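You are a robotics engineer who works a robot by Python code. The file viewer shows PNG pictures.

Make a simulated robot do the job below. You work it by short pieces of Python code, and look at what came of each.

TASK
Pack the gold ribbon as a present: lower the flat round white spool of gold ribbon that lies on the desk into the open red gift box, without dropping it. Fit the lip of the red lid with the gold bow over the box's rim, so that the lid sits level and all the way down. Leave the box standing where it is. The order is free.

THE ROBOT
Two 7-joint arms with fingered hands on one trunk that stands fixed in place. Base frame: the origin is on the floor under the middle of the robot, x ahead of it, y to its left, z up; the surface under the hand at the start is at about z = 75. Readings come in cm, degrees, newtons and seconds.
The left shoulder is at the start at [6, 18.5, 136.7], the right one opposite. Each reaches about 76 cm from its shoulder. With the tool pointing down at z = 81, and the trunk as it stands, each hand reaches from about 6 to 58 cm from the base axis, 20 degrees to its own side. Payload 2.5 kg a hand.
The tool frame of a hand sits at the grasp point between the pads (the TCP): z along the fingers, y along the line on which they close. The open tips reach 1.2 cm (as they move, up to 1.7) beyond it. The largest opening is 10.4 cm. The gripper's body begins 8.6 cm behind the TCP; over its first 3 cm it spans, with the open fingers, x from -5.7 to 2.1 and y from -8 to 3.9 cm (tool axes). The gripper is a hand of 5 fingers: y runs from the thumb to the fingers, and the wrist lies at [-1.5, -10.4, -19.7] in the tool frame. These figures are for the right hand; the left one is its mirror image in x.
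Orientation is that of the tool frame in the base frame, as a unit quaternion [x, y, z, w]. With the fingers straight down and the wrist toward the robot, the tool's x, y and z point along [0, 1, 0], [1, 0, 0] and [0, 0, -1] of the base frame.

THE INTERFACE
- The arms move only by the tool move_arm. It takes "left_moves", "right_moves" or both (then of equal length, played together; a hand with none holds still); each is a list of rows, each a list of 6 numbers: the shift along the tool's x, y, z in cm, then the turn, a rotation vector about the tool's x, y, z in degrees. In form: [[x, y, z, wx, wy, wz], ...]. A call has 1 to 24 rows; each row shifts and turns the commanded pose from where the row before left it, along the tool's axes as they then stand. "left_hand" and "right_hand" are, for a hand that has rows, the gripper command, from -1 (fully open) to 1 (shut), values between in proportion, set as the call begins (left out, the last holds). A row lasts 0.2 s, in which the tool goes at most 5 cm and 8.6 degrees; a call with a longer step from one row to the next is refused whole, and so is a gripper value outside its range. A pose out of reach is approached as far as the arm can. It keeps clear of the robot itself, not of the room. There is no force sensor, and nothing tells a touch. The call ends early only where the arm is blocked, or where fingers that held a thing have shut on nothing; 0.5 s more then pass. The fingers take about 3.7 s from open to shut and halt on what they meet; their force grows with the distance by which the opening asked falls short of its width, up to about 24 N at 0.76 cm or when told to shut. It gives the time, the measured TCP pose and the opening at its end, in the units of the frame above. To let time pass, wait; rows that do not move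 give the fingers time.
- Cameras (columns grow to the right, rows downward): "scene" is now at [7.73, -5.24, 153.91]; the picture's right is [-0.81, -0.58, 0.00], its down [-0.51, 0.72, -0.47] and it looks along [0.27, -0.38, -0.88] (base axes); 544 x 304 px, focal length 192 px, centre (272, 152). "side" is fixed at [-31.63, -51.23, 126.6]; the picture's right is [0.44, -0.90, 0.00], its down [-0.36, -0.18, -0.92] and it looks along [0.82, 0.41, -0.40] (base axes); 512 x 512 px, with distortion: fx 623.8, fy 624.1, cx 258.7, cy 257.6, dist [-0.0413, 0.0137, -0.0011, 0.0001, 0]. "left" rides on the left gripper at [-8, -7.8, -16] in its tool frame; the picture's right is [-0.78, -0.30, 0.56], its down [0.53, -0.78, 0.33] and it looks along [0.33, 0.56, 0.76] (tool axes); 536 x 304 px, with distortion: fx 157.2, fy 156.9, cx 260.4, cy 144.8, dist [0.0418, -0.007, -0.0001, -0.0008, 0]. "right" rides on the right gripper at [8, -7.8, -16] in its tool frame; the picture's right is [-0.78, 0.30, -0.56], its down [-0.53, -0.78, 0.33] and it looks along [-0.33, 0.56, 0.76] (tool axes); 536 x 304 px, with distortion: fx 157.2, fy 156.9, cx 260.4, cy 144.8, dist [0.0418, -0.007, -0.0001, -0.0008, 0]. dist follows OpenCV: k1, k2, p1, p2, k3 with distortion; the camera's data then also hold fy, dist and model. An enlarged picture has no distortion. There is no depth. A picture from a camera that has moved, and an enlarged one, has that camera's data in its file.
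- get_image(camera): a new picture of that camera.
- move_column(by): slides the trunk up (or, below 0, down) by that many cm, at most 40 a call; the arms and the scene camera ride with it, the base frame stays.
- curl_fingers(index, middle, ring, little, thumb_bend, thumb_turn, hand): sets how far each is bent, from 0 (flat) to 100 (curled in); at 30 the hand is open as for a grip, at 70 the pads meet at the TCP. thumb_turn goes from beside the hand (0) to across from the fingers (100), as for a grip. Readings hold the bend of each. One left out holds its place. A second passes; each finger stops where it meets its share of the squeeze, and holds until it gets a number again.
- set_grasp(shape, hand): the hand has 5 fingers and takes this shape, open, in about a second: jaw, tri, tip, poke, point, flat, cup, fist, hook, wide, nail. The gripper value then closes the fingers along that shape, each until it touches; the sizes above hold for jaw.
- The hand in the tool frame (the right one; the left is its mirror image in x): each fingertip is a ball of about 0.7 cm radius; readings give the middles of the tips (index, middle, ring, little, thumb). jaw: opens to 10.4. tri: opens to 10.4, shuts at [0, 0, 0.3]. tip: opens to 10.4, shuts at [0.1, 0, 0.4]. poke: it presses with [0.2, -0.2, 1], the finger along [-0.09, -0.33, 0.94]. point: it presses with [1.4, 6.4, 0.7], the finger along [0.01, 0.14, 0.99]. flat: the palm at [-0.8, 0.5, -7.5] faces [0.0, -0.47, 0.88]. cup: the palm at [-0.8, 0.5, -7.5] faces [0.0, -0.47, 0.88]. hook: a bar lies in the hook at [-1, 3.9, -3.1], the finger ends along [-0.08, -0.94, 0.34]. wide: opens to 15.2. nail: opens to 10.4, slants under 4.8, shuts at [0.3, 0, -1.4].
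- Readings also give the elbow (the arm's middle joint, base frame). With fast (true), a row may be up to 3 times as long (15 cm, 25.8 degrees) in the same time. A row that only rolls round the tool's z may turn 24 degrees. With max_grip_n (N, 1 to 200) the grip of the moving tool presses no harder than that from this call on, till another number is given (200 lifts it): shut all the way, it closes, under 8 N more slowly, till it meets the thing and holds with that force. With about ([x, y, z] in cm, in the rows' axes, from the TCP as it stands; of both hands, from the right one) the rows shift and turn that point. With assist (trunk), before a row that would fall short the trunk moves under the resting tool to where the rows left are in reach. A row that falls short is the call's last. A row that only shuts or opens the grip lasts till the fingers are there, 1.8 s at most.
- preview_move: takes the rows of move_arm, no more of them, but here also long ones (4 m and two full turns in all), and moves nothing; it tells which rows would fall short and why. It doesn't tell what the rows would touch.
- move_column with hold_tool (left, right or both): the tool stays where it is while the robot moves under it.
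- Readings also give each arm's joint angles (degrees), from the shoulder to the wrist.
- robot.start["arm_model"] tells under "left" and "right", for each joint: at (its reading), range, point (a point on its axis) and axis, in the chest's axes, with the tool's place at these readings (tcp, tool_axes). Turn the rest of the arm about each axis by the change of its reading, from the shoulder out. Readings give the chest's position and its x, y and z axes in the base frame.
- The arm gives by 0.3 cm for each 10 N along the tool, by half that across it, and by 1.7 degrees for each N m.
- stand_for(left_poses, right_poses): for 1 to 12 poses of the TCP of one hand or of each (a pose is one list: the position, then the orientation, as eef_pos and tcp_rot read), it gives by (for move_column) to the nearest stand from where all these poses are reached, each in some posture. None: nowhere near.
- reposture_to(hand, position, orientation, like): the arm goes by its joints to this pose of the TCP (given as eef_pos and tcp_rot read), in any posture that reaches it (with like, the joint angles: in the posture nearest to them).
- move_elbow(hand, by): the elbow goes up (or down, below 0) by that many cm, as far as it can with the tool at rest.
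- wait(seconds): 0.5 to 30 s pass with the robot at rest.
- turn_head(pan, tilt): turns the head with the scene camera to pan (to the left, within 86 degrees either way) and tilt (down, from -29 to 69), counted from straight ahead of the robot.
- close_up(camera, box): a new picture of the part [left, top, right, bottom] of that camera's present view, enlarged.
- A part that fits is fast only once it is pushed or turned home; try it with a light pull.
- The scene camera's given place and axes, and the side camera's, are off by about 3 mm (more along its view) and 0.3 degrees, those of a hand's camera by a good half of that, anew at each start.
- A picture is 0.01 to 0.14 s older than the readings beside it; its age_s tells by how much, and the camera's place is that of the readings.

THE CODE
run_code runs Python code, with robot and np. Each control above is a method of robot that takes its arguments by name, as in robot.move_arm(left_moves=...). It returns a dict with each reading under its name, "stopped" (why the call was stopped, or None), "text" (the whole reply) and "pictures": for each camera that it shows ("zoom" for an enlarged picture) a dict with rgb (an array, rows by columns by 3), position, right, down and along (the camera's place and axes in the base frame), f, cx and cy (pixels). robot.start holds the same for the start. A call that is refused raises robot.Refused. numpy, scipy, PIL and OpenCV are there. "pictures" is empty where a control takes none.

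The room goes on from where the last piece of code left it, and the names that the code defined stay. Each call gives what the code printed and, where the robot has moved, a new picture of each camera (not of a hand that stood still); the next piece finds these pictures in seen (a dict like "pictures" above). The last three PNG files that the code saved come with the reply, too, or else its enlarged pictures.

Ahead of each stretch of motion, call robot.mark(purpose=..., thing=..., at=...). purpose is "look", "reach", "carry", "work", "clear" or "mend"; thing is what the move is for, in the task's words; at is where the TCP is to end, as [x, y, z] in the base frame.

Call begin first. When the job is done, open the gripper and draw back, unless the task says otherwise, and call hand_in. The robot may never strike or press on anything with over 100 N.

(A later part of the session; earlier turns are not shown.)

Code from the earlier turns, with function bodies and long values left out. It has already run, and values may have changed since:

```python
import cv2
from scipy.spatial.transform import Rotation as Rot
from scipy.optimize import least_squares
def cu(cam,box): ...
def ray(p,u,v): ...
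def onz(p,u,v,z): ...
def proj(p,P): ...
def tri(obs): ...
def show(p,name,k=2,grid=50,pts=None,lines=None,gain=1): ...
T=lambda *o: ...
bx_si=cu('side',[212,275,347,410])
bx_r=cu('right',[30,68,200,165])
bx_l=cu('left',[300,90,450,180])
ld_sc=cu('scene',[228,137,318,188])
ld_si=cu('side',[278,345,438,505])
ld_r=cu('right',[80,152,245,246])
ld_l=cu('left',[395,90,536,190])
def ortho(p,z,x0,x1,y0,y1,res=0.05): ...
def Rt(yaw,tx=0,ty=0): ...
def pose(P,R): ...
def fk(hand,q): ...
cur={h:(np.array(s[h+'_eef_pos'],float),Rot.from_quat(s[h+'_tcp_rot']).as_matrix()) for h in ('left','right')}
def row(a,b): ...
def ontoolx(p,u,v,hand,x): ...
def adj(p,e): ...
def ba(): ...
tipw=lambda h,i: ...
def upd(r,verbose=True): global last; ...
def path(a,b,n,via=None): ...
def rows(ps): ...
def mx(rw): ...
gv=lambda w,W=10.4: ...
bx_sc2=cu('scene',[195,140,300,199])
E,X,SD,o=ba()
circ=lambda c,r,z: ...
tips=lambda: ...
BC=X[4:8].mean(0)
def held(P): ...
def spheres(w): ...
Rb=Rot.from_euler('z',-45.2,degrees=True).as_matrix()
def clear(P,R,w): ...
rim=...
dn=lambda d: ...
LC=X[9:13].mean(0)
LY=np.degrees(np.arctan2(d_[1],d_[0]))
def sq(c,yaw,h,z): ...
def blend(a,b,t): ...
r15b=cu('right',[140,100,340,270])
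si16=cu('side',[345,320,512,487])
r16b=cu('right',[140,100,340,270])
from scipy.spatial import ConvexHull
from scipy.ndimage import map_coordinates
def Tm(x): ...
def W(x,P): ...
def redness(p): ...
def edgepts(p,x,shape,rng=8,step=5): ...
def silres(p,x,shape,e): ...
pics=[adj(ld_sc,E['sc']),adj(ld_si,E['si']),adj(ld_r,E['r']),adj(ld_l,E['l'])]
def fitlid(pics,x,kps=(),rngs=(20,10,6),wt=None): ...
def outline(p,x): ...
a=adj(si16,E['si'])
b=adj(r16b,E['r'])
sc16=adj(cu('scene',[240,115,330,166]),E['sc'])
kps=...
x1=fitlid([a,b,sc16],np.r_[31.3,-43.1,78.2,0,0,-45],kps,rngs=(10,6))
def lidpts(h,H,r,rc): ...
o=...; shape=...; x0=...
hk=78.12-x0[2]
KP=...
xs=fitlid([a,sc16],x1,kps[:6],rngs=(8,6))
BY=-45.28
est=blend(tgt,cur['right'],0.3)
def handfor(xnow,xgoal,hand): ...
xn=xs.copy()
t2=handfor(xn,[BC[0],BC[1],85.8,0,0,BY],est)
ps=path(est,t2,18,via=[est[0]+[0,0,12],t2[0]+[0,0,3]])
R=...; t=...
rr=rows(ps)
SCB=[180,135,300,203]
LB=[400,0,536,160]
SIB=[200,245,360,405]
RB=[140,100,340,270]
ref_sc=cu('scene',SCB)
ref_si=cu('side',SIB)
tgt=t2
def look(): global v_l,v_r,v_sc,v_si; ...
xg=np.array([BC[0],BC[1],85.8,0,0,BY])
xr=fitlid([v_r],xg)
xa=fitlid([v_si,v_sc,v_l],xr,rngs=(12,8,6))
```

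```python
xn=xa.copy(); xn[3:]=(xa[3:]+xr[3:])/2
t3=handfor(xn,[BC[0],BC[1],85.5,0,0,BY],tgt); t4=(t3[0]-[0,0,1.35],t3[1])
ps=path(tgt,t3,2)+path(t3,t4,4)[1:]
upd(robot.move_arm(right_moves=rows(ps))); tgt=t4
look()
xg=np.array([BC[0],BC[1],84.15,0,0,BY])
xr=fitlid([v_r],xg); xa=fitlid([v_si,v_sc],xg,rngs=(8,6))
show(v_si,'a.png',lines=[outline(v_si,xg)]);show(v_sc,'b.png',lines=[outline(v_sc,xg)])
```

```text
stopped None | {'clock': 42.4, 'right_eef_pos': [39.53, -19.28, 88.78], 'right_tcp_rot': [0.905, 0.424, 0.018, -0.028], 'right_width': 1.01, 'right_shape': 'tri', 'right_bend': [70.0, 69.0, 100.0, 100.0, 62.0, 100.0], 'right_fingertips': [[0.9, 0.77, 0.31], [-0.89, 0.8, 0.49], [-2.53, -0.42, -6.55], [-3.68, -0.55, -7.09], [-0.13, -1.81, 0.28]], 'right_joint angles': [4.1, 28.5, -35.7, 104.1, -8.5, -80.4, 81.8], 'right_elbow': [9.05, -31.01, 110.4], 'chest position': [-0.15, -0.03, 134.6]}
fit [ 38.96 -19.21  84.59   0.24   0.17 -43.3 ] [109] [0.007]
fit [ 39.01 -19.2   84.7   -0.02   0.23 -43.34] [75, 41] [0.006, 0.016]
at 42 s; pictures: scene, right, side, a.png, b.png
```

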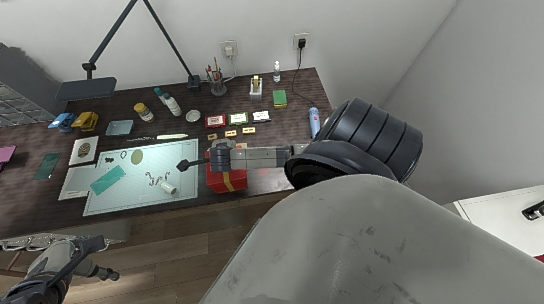

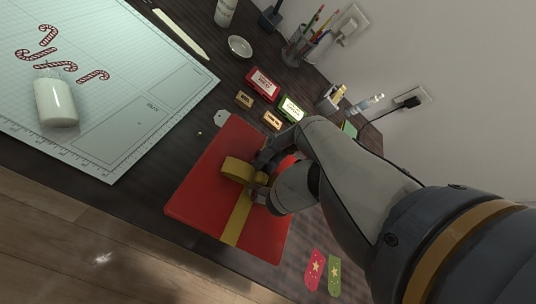

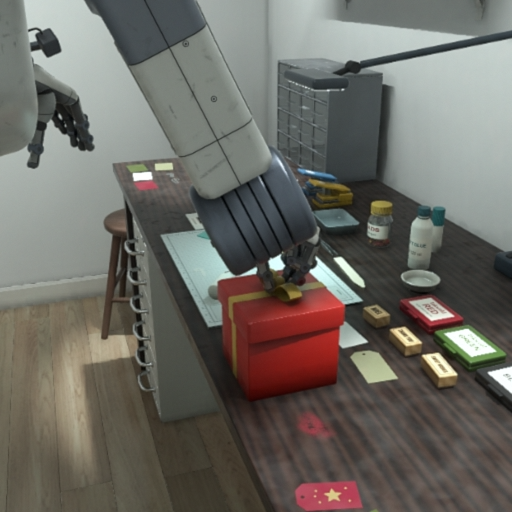

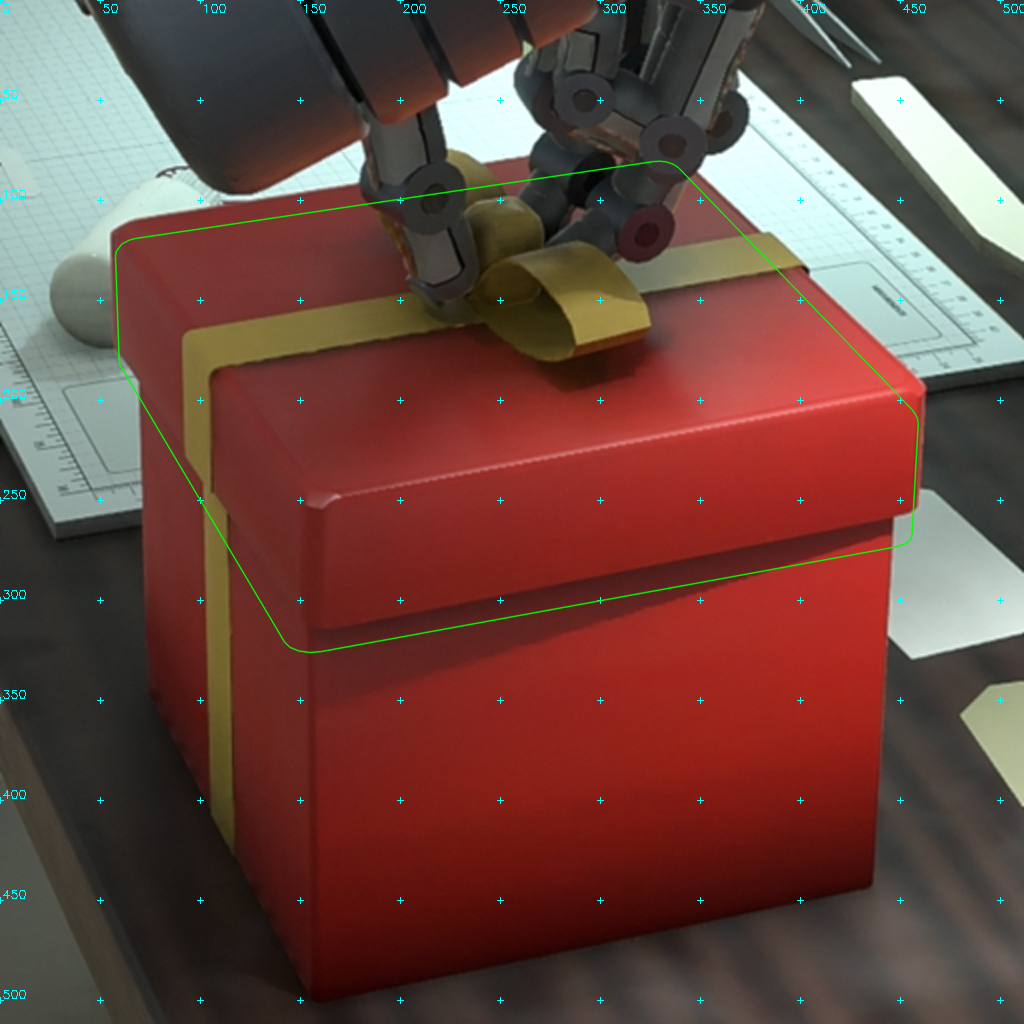

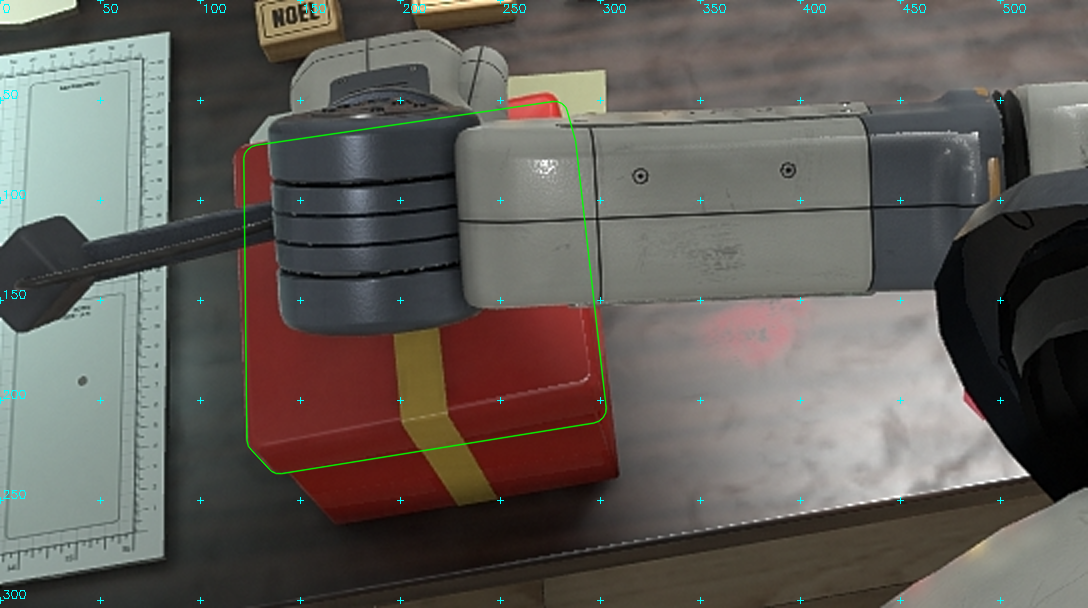

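```python
def shift(p,q,sl):
    A=cv2.cvtColor(p['rgb'],cv2.COLOR_RGB2GRAY)[sl].astype(np.float32);B_=cv2.cvtColor(q['rgb'],cv2.COLOR_RGB2GRAY)[sl].astype(np.float32)
    w=np.eye(2,3,dtype=np.float32); cv2.findTransformECC(A,B_,w,cv2.MOTION_TRANSLATION); return w[:,2]
print('scene shift',shift(ref_sc,v_sc,np.s_[175:295,5:100]),ref_sc['position'],v_sc['position'],adj(ref_sc,E['sc'])['position'])
rs=adj(ref_sc,E['sc']); ri=adj(ref_si,E['si'])
bp=[adj(bx_sc2,E['sc']),adj(bx_si,E['si']),adj(bx_r,E['r']),adj(bx_l,E['l'])]
xb=np.array([BC[0],BC[1],75.2,0,0,BY]); bshape=np.array([6.5,9.65,0.05,0.25])
def fitbox(bp,xb,free):
    global bshape
    for it in range(2):
        es=[edgepts(p,xb,bshape,6) for p in bp]
        def unpack(z): return np.r_[z[0],z[1],(z[3] if free else xb[2]),0,0,z[2]],(np.r_[z[4],84.85-z[3],0.05,z[5]] if free else bshape)
        o=least_squares(lambda z:np.concatenate([silres(p,*unpack(z),e) for p,e in zip(bp,es)])/0.02,np.r_[xb[:2],xb[5]] if not free else np.r_[xb[:2],xb[5],xb[2],bshape[0],bshape[3]],loss='cauchy')
        xb,bshape=unpack(o.x)
    print('box',xb,bshape,[len(e) for e in es],[round(float(np.median(np.abs(silres(p,xb,bshape,e)))),3) for p,e in zip(bp,es) if len(e)]); return xb
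xb=fitbox(bp,xb,True)
fitbox([ri],xb,False);fitbox([rs],xb,False);fitbox([v_si],xb,False)
c1=cu('side',[212,265,298,351]); c2=cu('scene',[185,150,275,201])
show(c1,'a.png',gain=1.4);show(c2,'b.png',gain=1.5);show(ri,'c.png',lines=[sq(xb,xb[5],bshape[0],84.85),sq(xb,xb[5],bshape[0],xb[2])])
```

```text
scene shift [-0.23 -0.42] [  7.73  -5.25 151.95] [  7.81  -5.04 152.22] [  7.88  -5.08 152.27]
box [ 38.97 -19.16  75.21   0.     0.   -45.18] [6.55 9.64 0.05 0.2 ] [67, 137, 66, 48] [0.042, 0.009, 0.044, 0.01]
box [ 38.97 -19.17  75.21   0.     0.   -45.2 ] [6.55 9.64 0.05 0.2 ] [154] [0.007]
box [ 38.95 -19.18  75.21   0.     0.   -45.25] [6.55 9.64 0.05 0.2 ] [60] [0.01]
box [ 38.99 -19.19  75.21   0.     0.   -45.12] [6.55 9.64 0.05 0.2 ] [150] [0.007]
at 42 s; pictures: a.png, b.png, c.png
```

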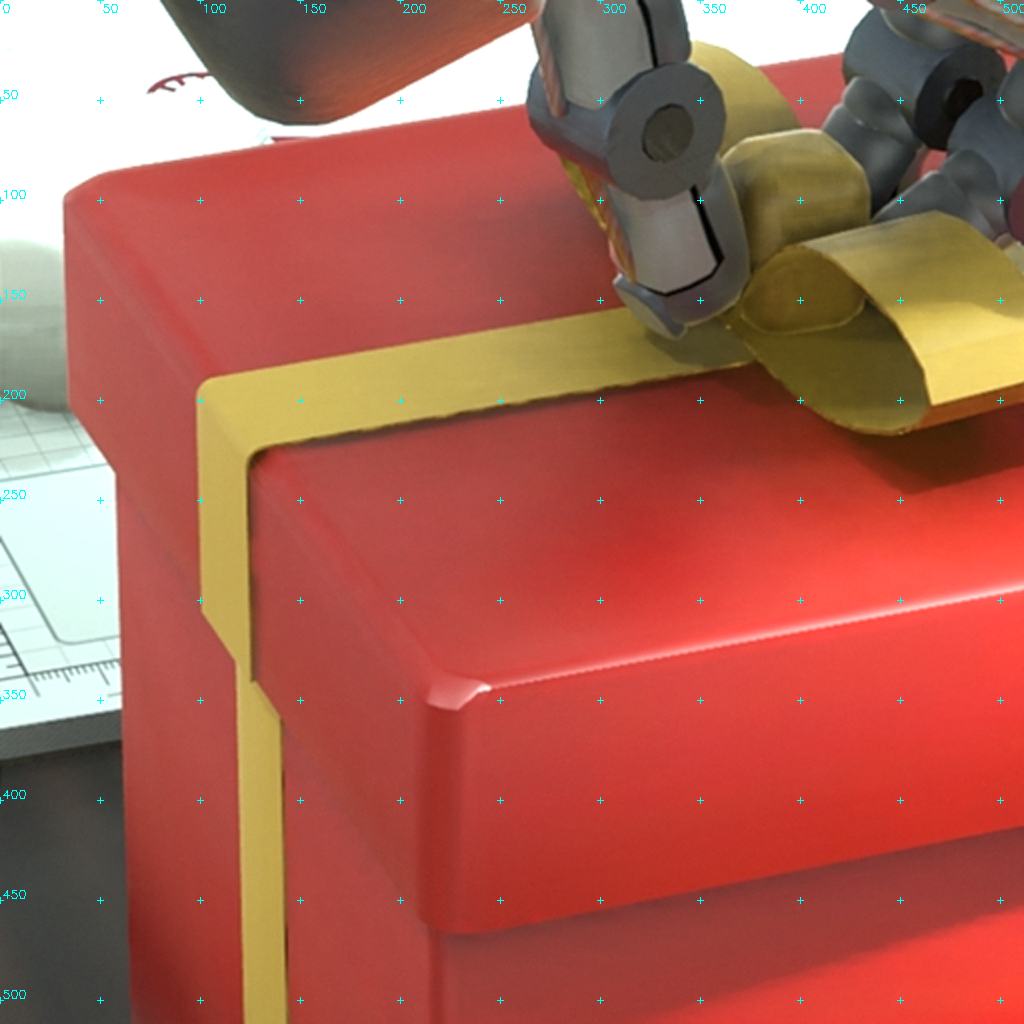

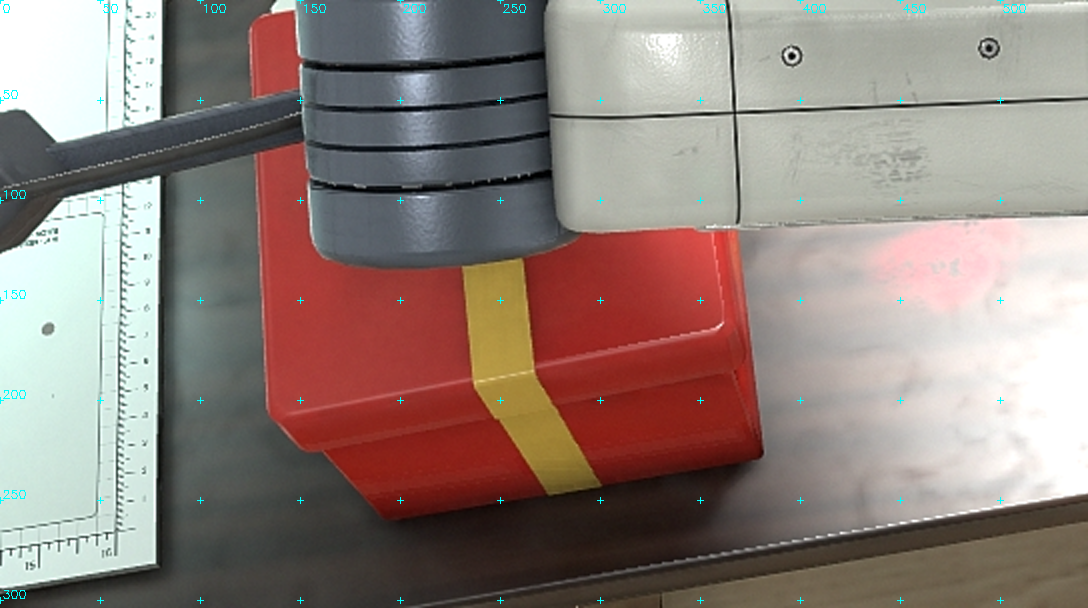

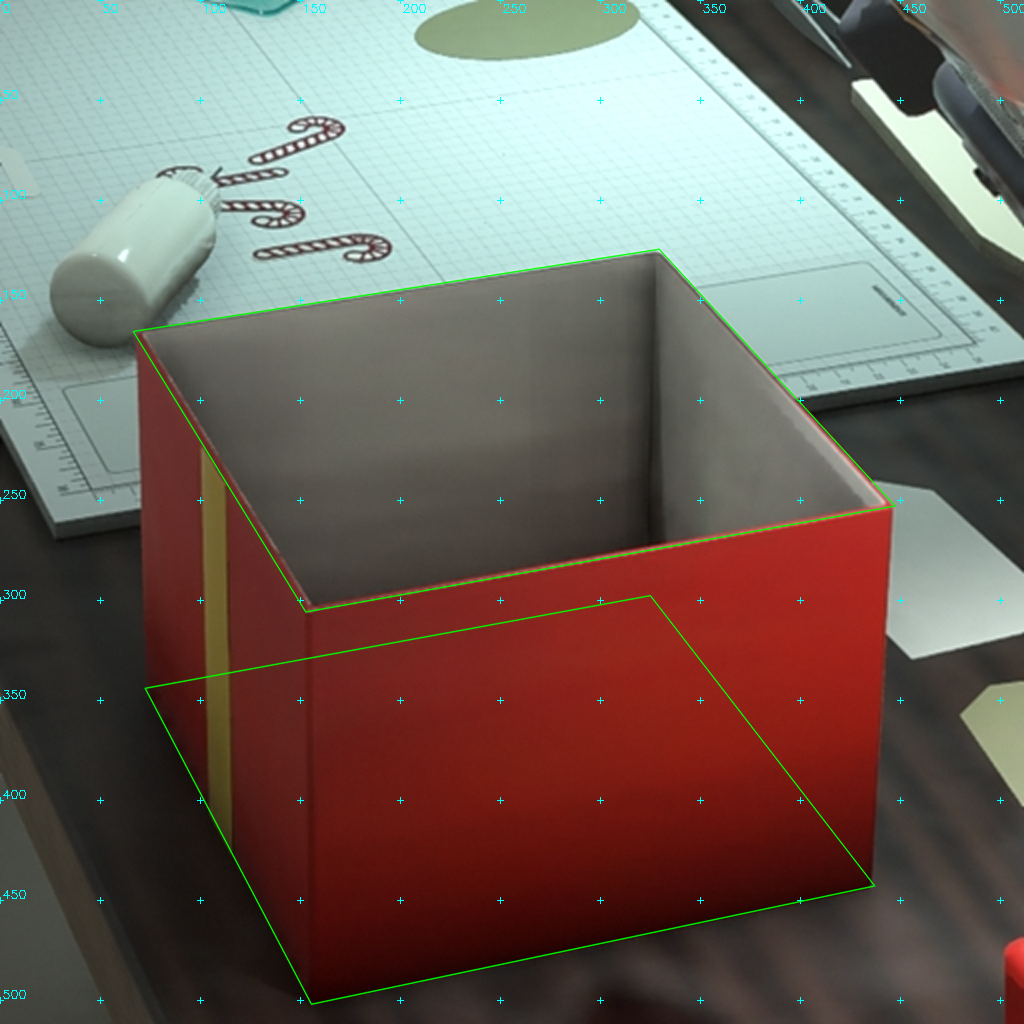

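```python
XB=np.array([38.98,-19.18]); BY=-45.15
def look():
    global v_sc,v_si,v_r
    p=cu('scene',SCB); v_sc=dict(rs); v_sc['rgb']=p['rgb']; sh=shift(ref_sc,p,np.s_[175:295,5:100]); v_sc['cx']=rs['cx']+sh[0]; v_sc['cy']=rs['cy']+sh[1]
    v_si=adj(cu('side',SIB),E['si']); v_r=adj(cu('right',RB),E['r']); print('shift',sh)
def rel(x): return np.r_[(np.r_[x[:2]-XB,0]@Rb)[:2],x[2]-84.77,x[3],x[4],x[5]-BY]
look(); xa=fitlid([v_si,v_sc],xa,rngs=(6,6)); print(rel(xa))
robot.mark(purpose='mend',thing='red lid with the gold bow',at=[39.5,-19.3,86.1])
xn=xa.copy(); xn[3:5]=0
t5=handfor(xn,[XB[0],XB[1],xn[2]+0.7,0,0,BY],tgt)
ps=path(tgt,t5,3,via=[t5[0]])
upd(robot.move_arm(right_moves=rows(ps))); tgt=t5; print(tgt[0])
look(); xg=np.r_[XB,85.0,0,0,BY]
xr=fitlid([v_r],xg); xa=fitlid([v_si,v_sc],xr,rngs=(12,8,6)); print(rel(xa),rel(xr))
show(v_si,'a.png',lines=[outline(v_si,xa)]);show(v_sc,'b.png',lines=[outline(v_sc,xa)])
```

```text
shift [-0.23 -0.45]
fit [ 39.   -19.2   84.7   -0.05   0.23 -43.35] [74, 41] [0.007, 0.017]
[ 0.03 -0.   -0.07 -0.05  0.23  1.8 ]
stopped None | {'clock': 43.3, 'right_eef_pos': [39.44, -19.28, 89.07], 'right_tcp_rot': [0.911, 0.412, 0.018, -0.028], 'right_width': 1.04, 'right_shape': 'tri', 'right_bend': [70.0, 69.0, 100.0, 100.0, 62.0, 100.0], 'right_fingertips': [[0.92, 0.79, 0.39], [-0.74, 0.82, 0.4], [-2.53, -0.42, -6.55], [-3.68, -0.55, -7.09], [0.05, -1.8, 0.39]], 'right_joint angles': [4.0, 28.0, -35.4, 104.7, -9.1, -82.0, 82.4], 'right_elbow': [9.21, -30.49, 110.32], 'chest position': [0.03, 0.1, 134.65]}
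[ 39.32 -19.23  89.09]
shift [-0.37 -0.2 ]
fit [ 38.89 -19.38  84.79   0.26   0.22 -44.29] [108] [0.007]
fit [ 38.94 -19.23  84.85  -0.06   0.36 -44.27] [69, 40] [0.009, 0.015]
[ 0.01 -0.06  0.08 -0.06  0.36  0.88] [ 0.08 -0.21  0.02  0.26  0.22  0.86]
at 43 s; pictures: scene, side, a.png, b.png
```

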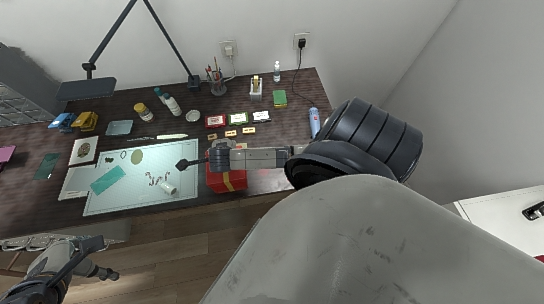

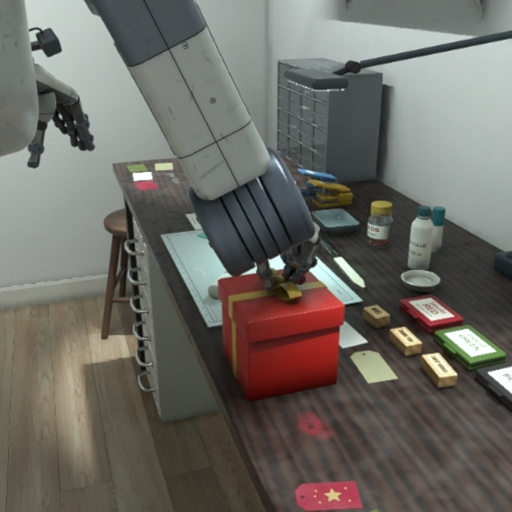

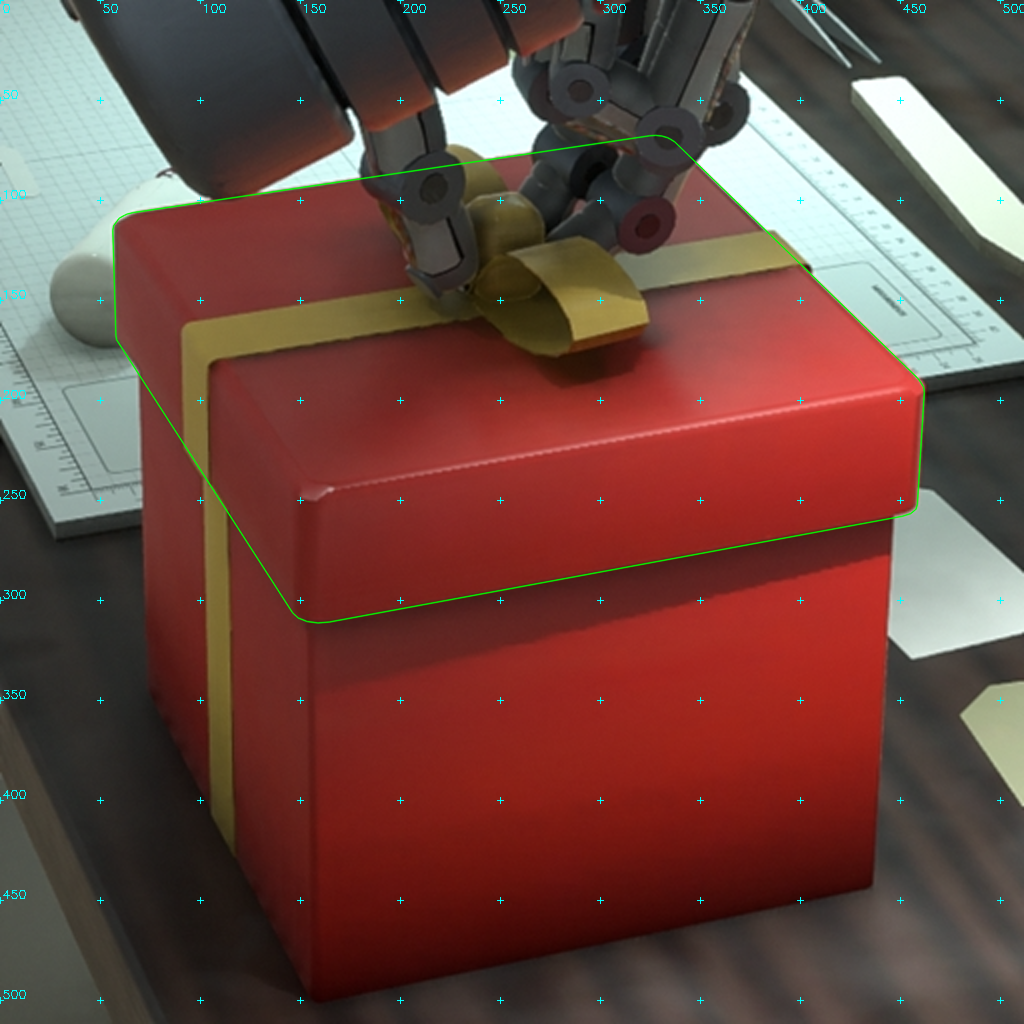

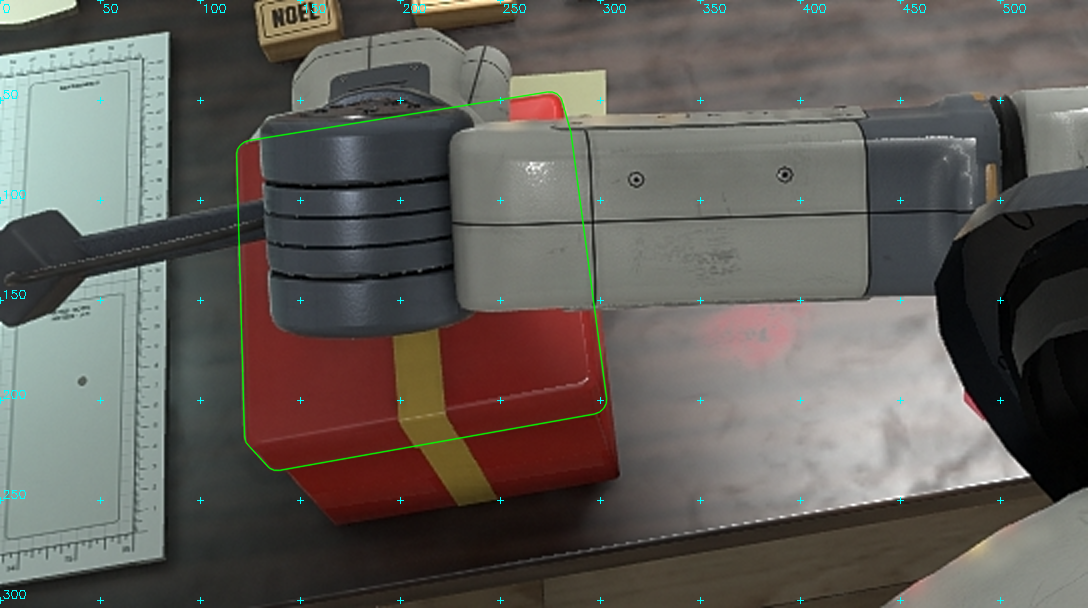

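```python
t6=handfor(xa,[XB[0],XB[1],xa[2]+0.03,0,0,BY-0.1],tgt)
upd(robot.move_arm(right_moves=rows(path(tgt,t6,2)))); tgt=t6; print(tgt[0])
look()
xr=fitlid([v_r],xa); xa=fitlid([v_si,v_sc],xa,rngs=(8,6)); print(rel(xa),rel(xr)); fitbox([v_si],xb,False)
show(v_si,'a.png',lines=[outline(v_si,xa)]);show(v_sc,'b.png',lines=[outline(v_sc,xa)])
```

```text
stopped None | {'clock': 44.0, 'right_eef_pos': [39.44, -19.29, 89.06], 'right_tcp_rot': [0.914, 0.404, 0.02, -0.024], 'right_width': 1.04, 'right_shape': 'tri', 'right_bend': [70.0, 69.0, 100.0, 100.0, 62.0, 100.0], 'right_fingertips': [[0.85, 0.82, 0.3], [-0.74, 0.82, 0.4], [-2.53, -0.42, -6.55], [-3.68, -0.55, -7.09], [0.05, -1.8, 0.39]], 'right_joint angles': [4.0, 27.4, -35.5, 104.5, -10.2, -82.7, 83.3], 'right_elbow': [9.09, -29.91, 110.18], 'chest position': [0.03, 0.1, 134.66]}
[ 39.34 -19.17  89.12]
shift [-0.28 -0.19]
fit [ 38.94 -19.29  84.77   0.58  -0.47 -45.59] [110] [0.006]
fit [ 38.96 -19.19  84.86   0.45   0.16 -45.59] [69, 39] [0.007, 0.009]
[-0.01 -0.02  0.09  0.45  0.16 -0.44] [ 0.05 -0.11 -0.    0.58 -0.47 -0.44]
box [ 39.   -19.19  75.21   0.     0.   -45.19] [6.55 9.64 0.05 0.2 ] [151] [0.007]
at 44 s; pictures: scene, side, a.png, b.png
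```

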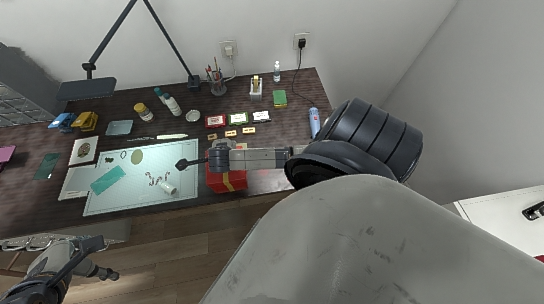

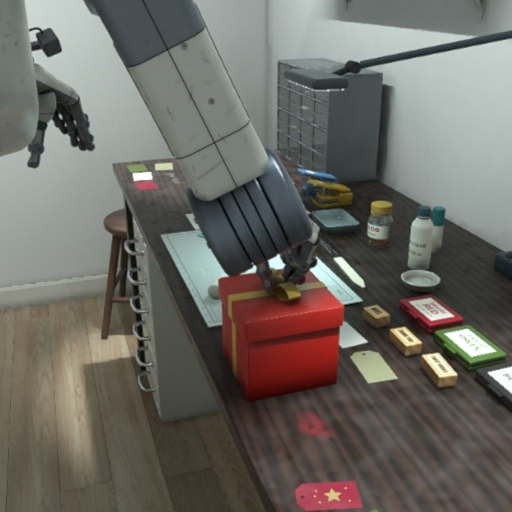

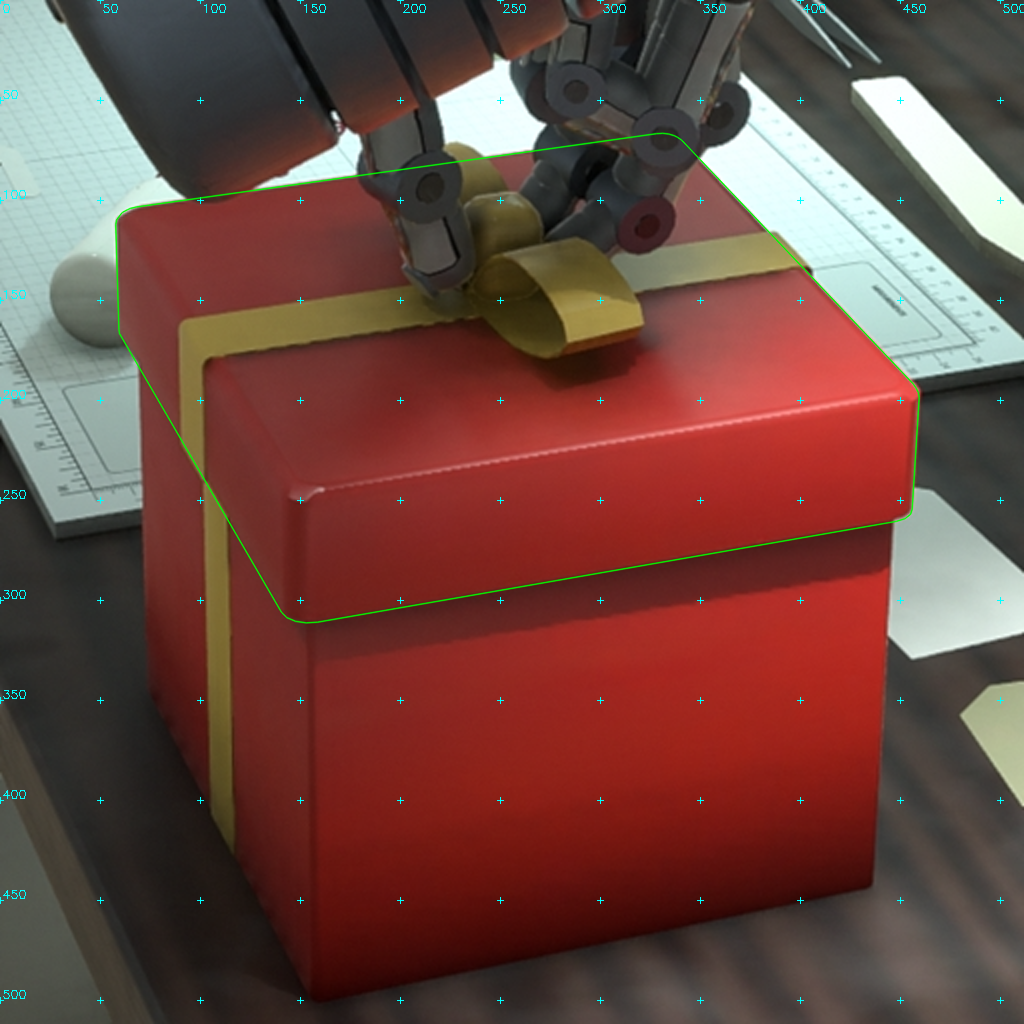

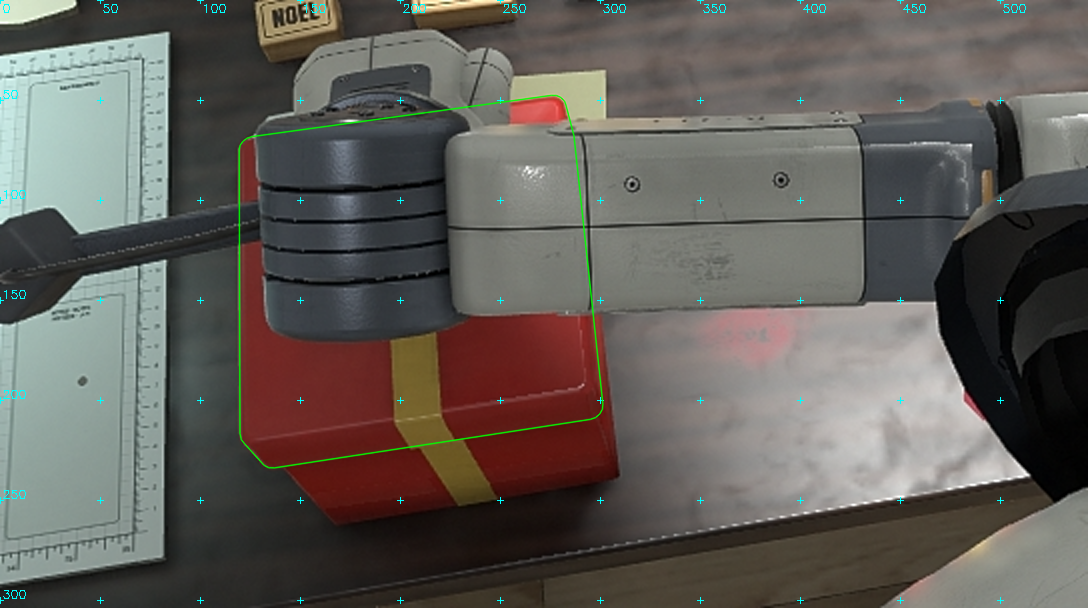

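```python
XB=np.array([38.99,-19.19]); BY=-45.18
robot.mark(purpose='carry',thing='red lid with the gold bow',at=[39.4,-19.2,86.2])
t7=handfor(xa,[XB[0],XB[1],xa[2]-0.55,xa[3],xa[4],BY-0.05],tgt)
upd(robot.move_arm(right_moves=rows(path(tgt,t7,4)))); tgt=t7; print(tgt[0])
look()
xr=fitlid([v_r],xa); xa=fitlid([v_si,v_sc],xr,rngs=(12,8,6)); print(rel(xa),rel(xr)); fitbox([v_si],xb,False)
show(v_si,'a.png',lines=[outline(v_si,xa)]);show(v_sc,'b.png',lines=[outline(v_sc,xa)])
```

```text
stopped None | {'clock': 45.0, 'right_eef_pos': [39.55, -19.25, 88.45], 'right_tcp_rot': [0.914, 0.404, 0.019, -0.023], 'right_width': 1.04, 'right_shape': 'tri', 'right_bend': [70.0, 69.0, 100.0, 100.0, 62.0, 100.0], 'right_fingertips': [[0.85, 0.82, 0.3], [-0.74, 0.82, 0.4], [-2.53, -0.42, -6.55], [-3.68, -0.55, -7.09], [0.05, -1.8, 0.39]], 'right_joint angles': [3.9, 27.0, -35.8, 103.3, -10.7, -81.8, 83.6], 'right_elbow': [9.34, -29.76, 110.37], 'chest position': [0.03, 0.1, 134.66]}
[ 39.37 -19.17  88.57]
shift [-0.27 -0.19]
fit [ 38.82 -19.19  84.26  -0.33   0.05 -45.54] [109] [0.007]
fit [ 38.95 -19.16  84.39  -0.45   0.05 -45.51] [76, 39] [0.006, 0.012]
[-0.05 -0.   -0.38 -0.45  0.05 -0.33] [-0.12 -0.12 -0.51 -0.33  0.05 -0.36]
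box [ 39.   -19.18  75.21   0.     0.   -45.23] [6.55 9.64 0.05 0.2 ] [150] [0.006]
at 45 s; pictures: scene, right, side, a.png, b.png
```

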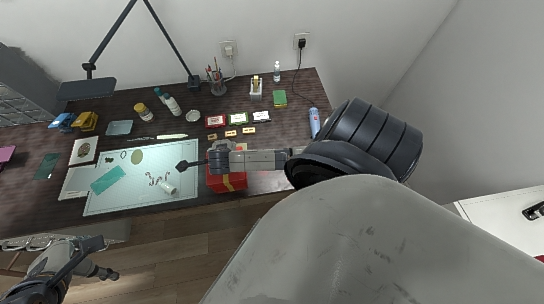

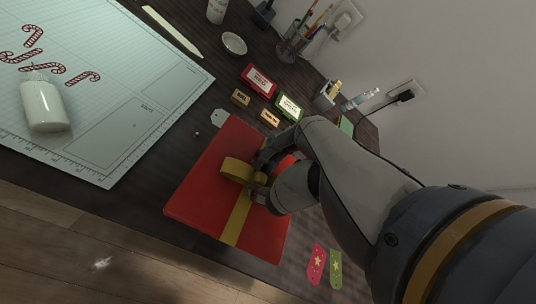

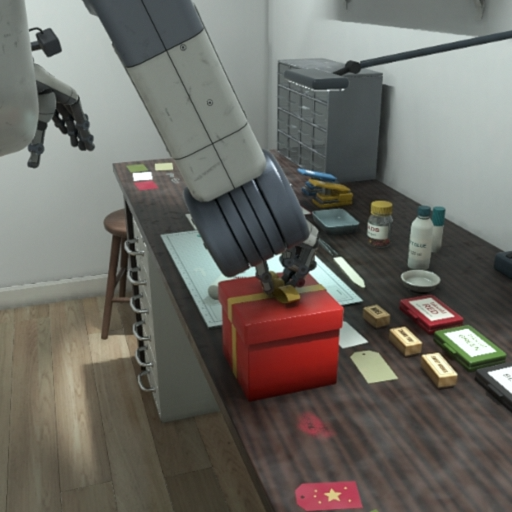

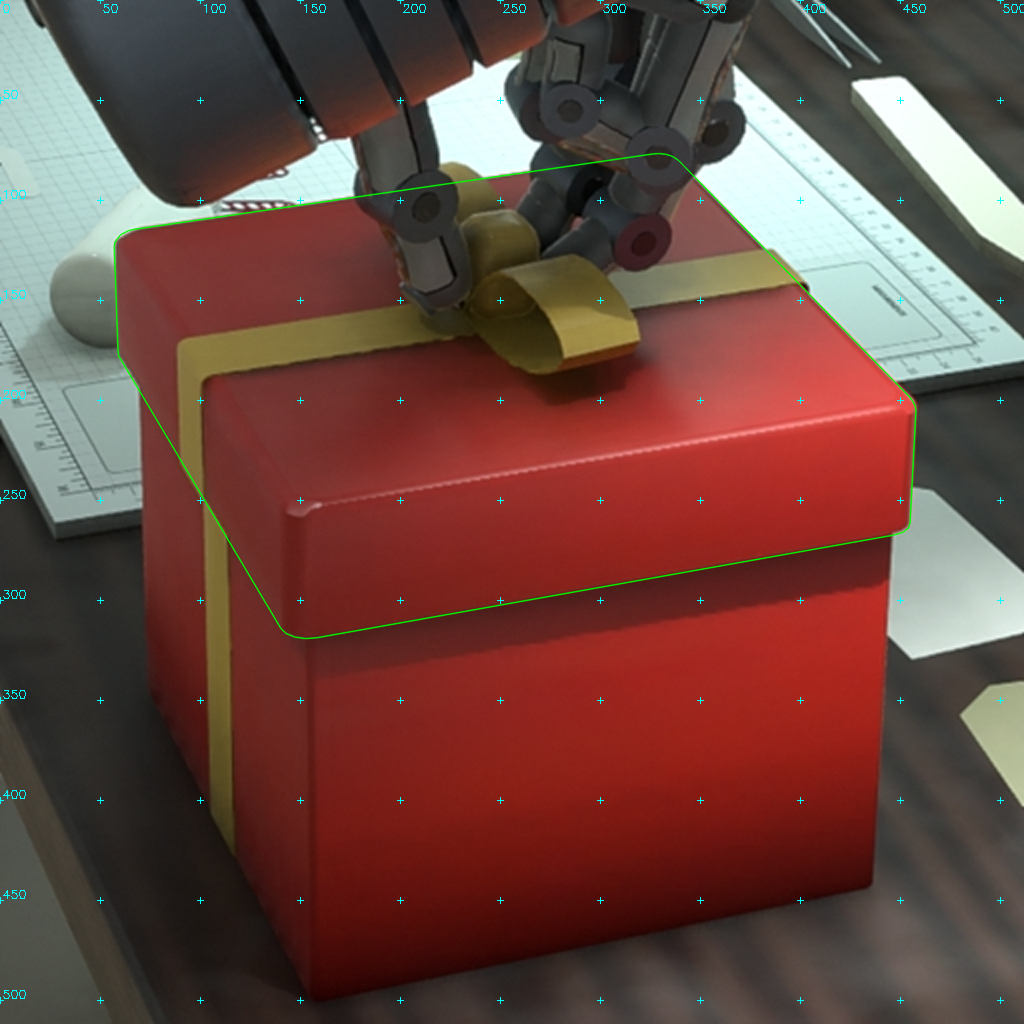

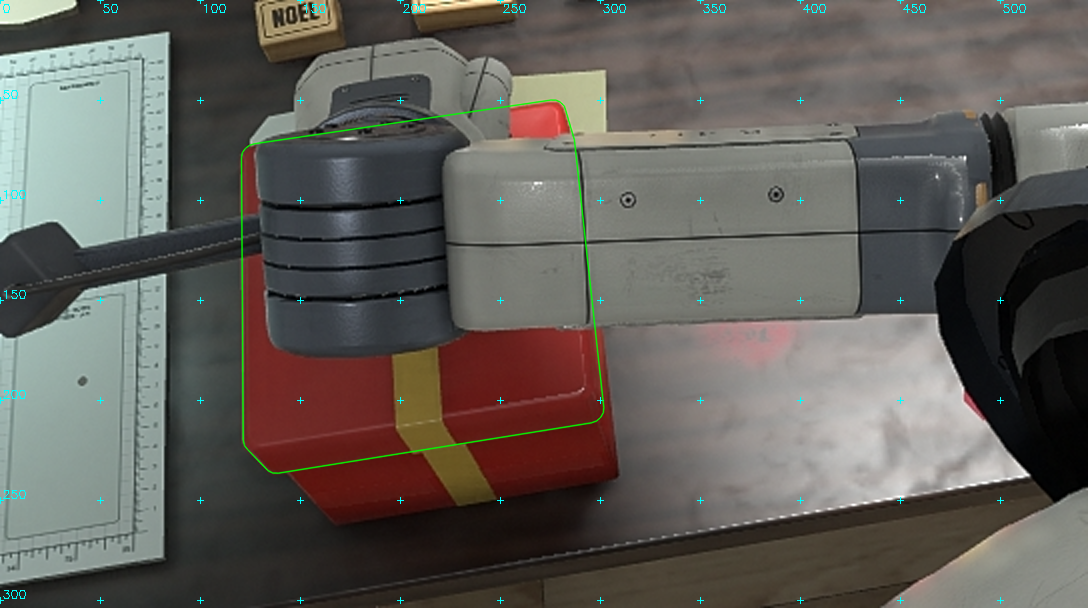

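```python
t8=handfor(xa,[XB[0],XB[1],xa[2]-2.35,-0.1,0,BY-0.1],tgt)
upd(robot.move_arm(right_moves=rows(path(tgt,t8,8)))); tgt=t8; print(tgt[0])
look()
xr=fitlid([v_r],np.r_[XB,82.2,0,0,BY]); xa=fitlid([v_si,v_sc],xr,rngs=(12,8,6)); print(rel(xa),rel(xr)); fitbox([v_si],xb,False)
show(v_si,'a.png',lines=[outline(v_si,xa)]);show(v_sc,'b.png',lines=[outline(v_sc,xa)])
```

```text
stopped None | {'clock': 46.8, 'right_eef_pos': [39.47, -19.18, 86.45], 'right_tcp_rot': [0.913, 0.407, 0.023, -0.025], 'right_width': 0.97, 'right_shape': 'tri', 'right_bend': [70.0, 69.0, 100.0, 100.0, 62.0, 100.0], 'right_fingertips': [[0.95, 0.86, 0.35], [-0.74, 0.82, 0.4], [-2.53, -0.42, -6.55], [-3.68, -0.55, -7.09], [0.04, -1.76, 0.28]], 'right_joint angles': [3.2, 26.2, -36.3, 98.9, -12.0, -76.9, 85.0], 'right_elbow': [9.0, -29.45, 110.16], 'chest position': [-0.01, 0.12, 134.67]}
[ 39.39 -19.22  86.22]
shift [-0.31  0.41]
fit [ 38.83 -19.13  82.18  -0.17   0.27 -47.24] [103] [0.006]
fit [ 38.91 -19.08  82.3   -0.42   0.13 -47.31] [76, 42] [0.009, 0.011]
[-0.14  0.02 -2.47 -0.42  0.13 -2.13] [-0.16 -0.07 -2.59 -0.17  0.27 -2.06]
box [ 39.05 -19.04  75.21   0.     0.   -46.21] [6.55 9.64 0.05 0.2 ] [135] [0.008]
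at 47 s; pictures: scene, right, side, a.png, b.png
```

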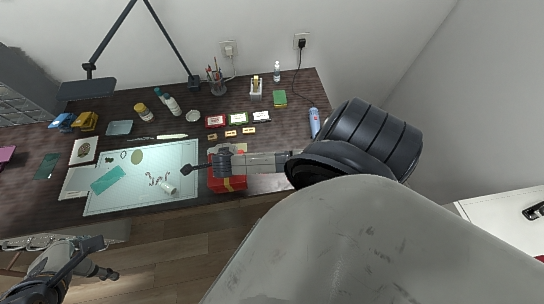

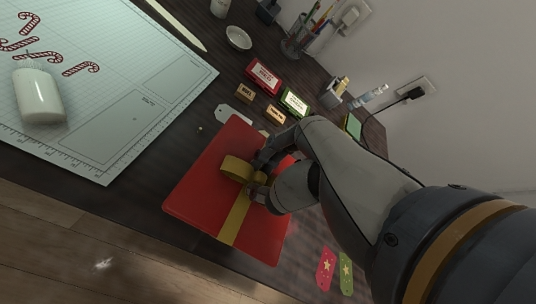

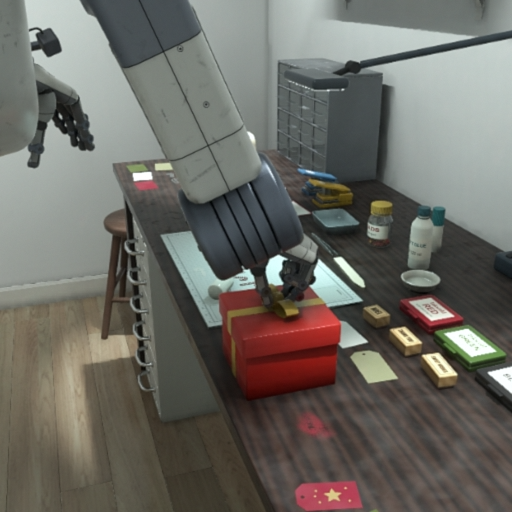

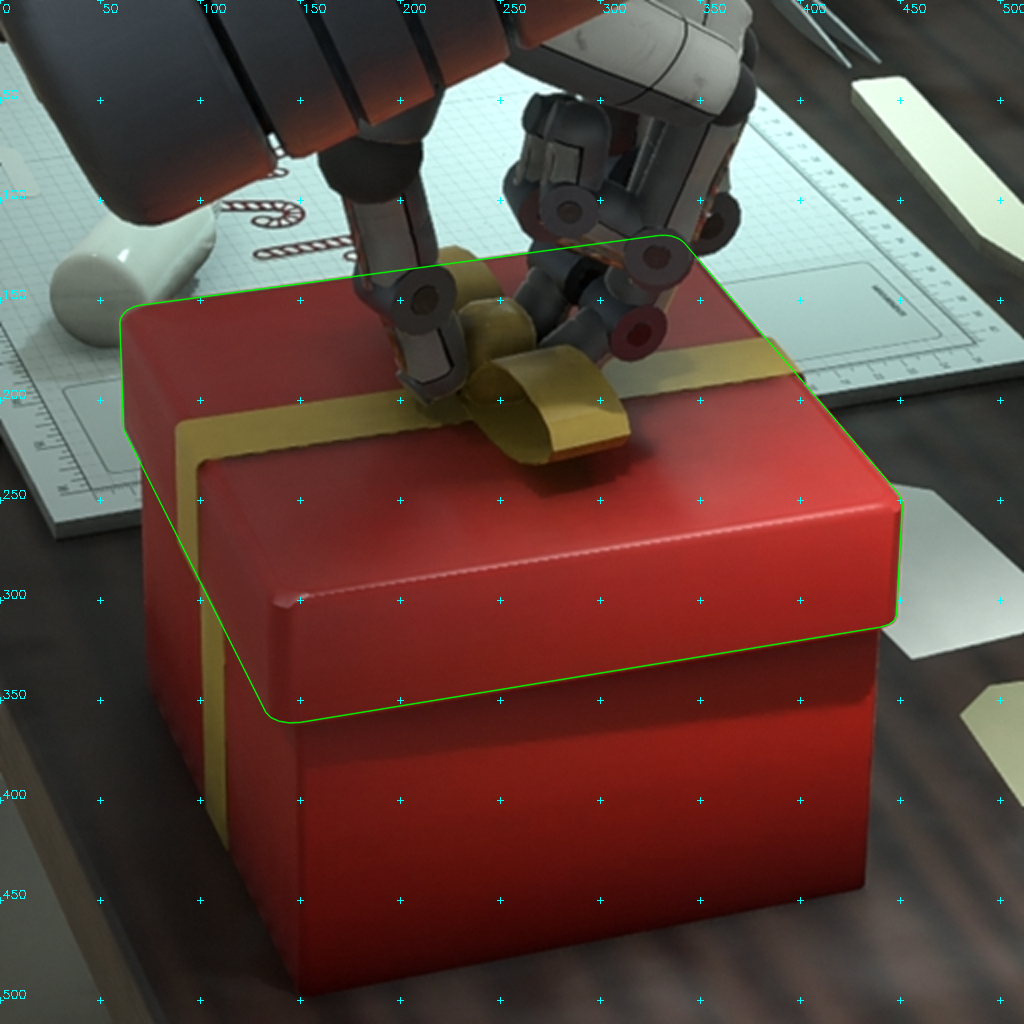

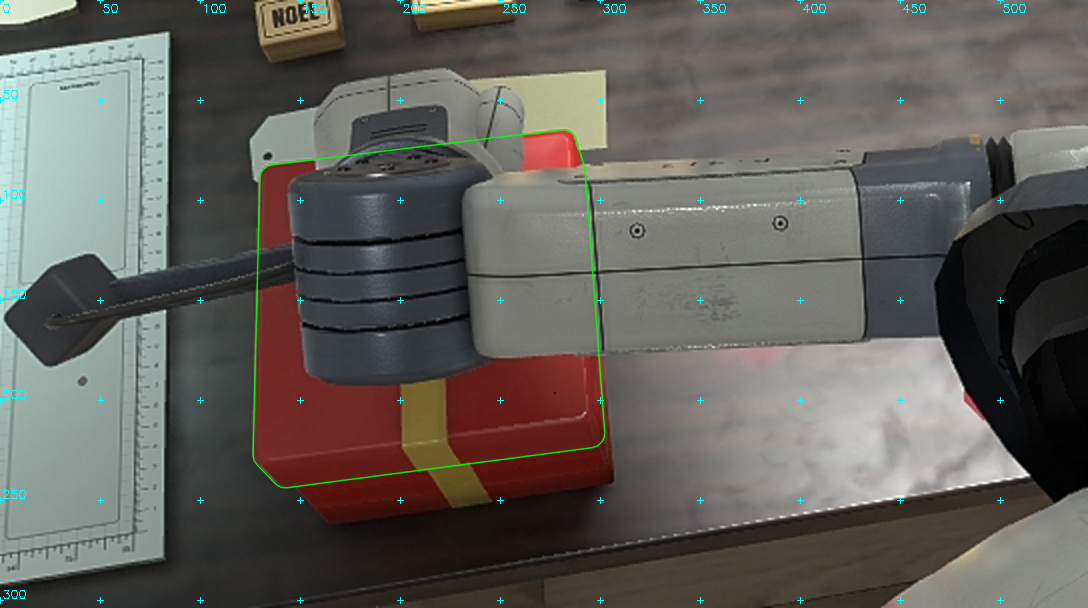

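```python
robot.mark(purpose='work',thing='red lid with the gold bow',at=[39.4,-19.2,86.2])
t9=(tgt[0]-[0,0,0.35],tgt[1])
upd(robot.move_arm(right_moves=rows(path(tgt,t9,3)))); tgt=t9; print(tgt[0])
look()
xa=fitlid([v_si,v_sc],xa,rngs=(12,8,6)); print(rel(xa)); fitbox([v_si],xb,False)
show(v_si,'a.png',lines=[outline(v_si,xa)])
```

```text
stopped None | {'clock': 47.8, 'right_eef_pos': [39.56, -19.16, 86.15], 'right_tcp_rot': [0.912, 0.408, 0.025, -0.025], 'right_width': 1.15, 'right_shape': 'tri', 'right_bend': [70.0, 70.0, 100.0, 100.0, 62.0, 100.0], 'right_fingertips': [[0.84, 0.83, 0.28], [-0.88, 0.71, 0.35], [-2.53, -0.42, -6.55], [-3.68, -0.55, -7.09], [-0.02, -1.82, 0.31]], 'right_joint angles': [3.3, 26.0, -36.3, 98.3, -12.2, -76.4, 85.1], 'right_elbow': [9.02, -29.27, 109.87], 'chest position': [-0.01, 0.12, 134.66]}
[ 39.39 -19.22  85.87]
shift [-0.27  0.22]
fit [ 38.99 -19.1   82.23  -0.42   0.1  -47.51] [74, 43] [0.008, 0.009]
[-0.07  0.06 -2.54 -0.42  0.1  -2.33]
box [ 39.09 -19.05  75.21   0.     0.   -46.3 ] [6.55 9.64 0.05 0.2 ] [134] [0.007]
at 48 s; pictures: scene, side, a.png
```

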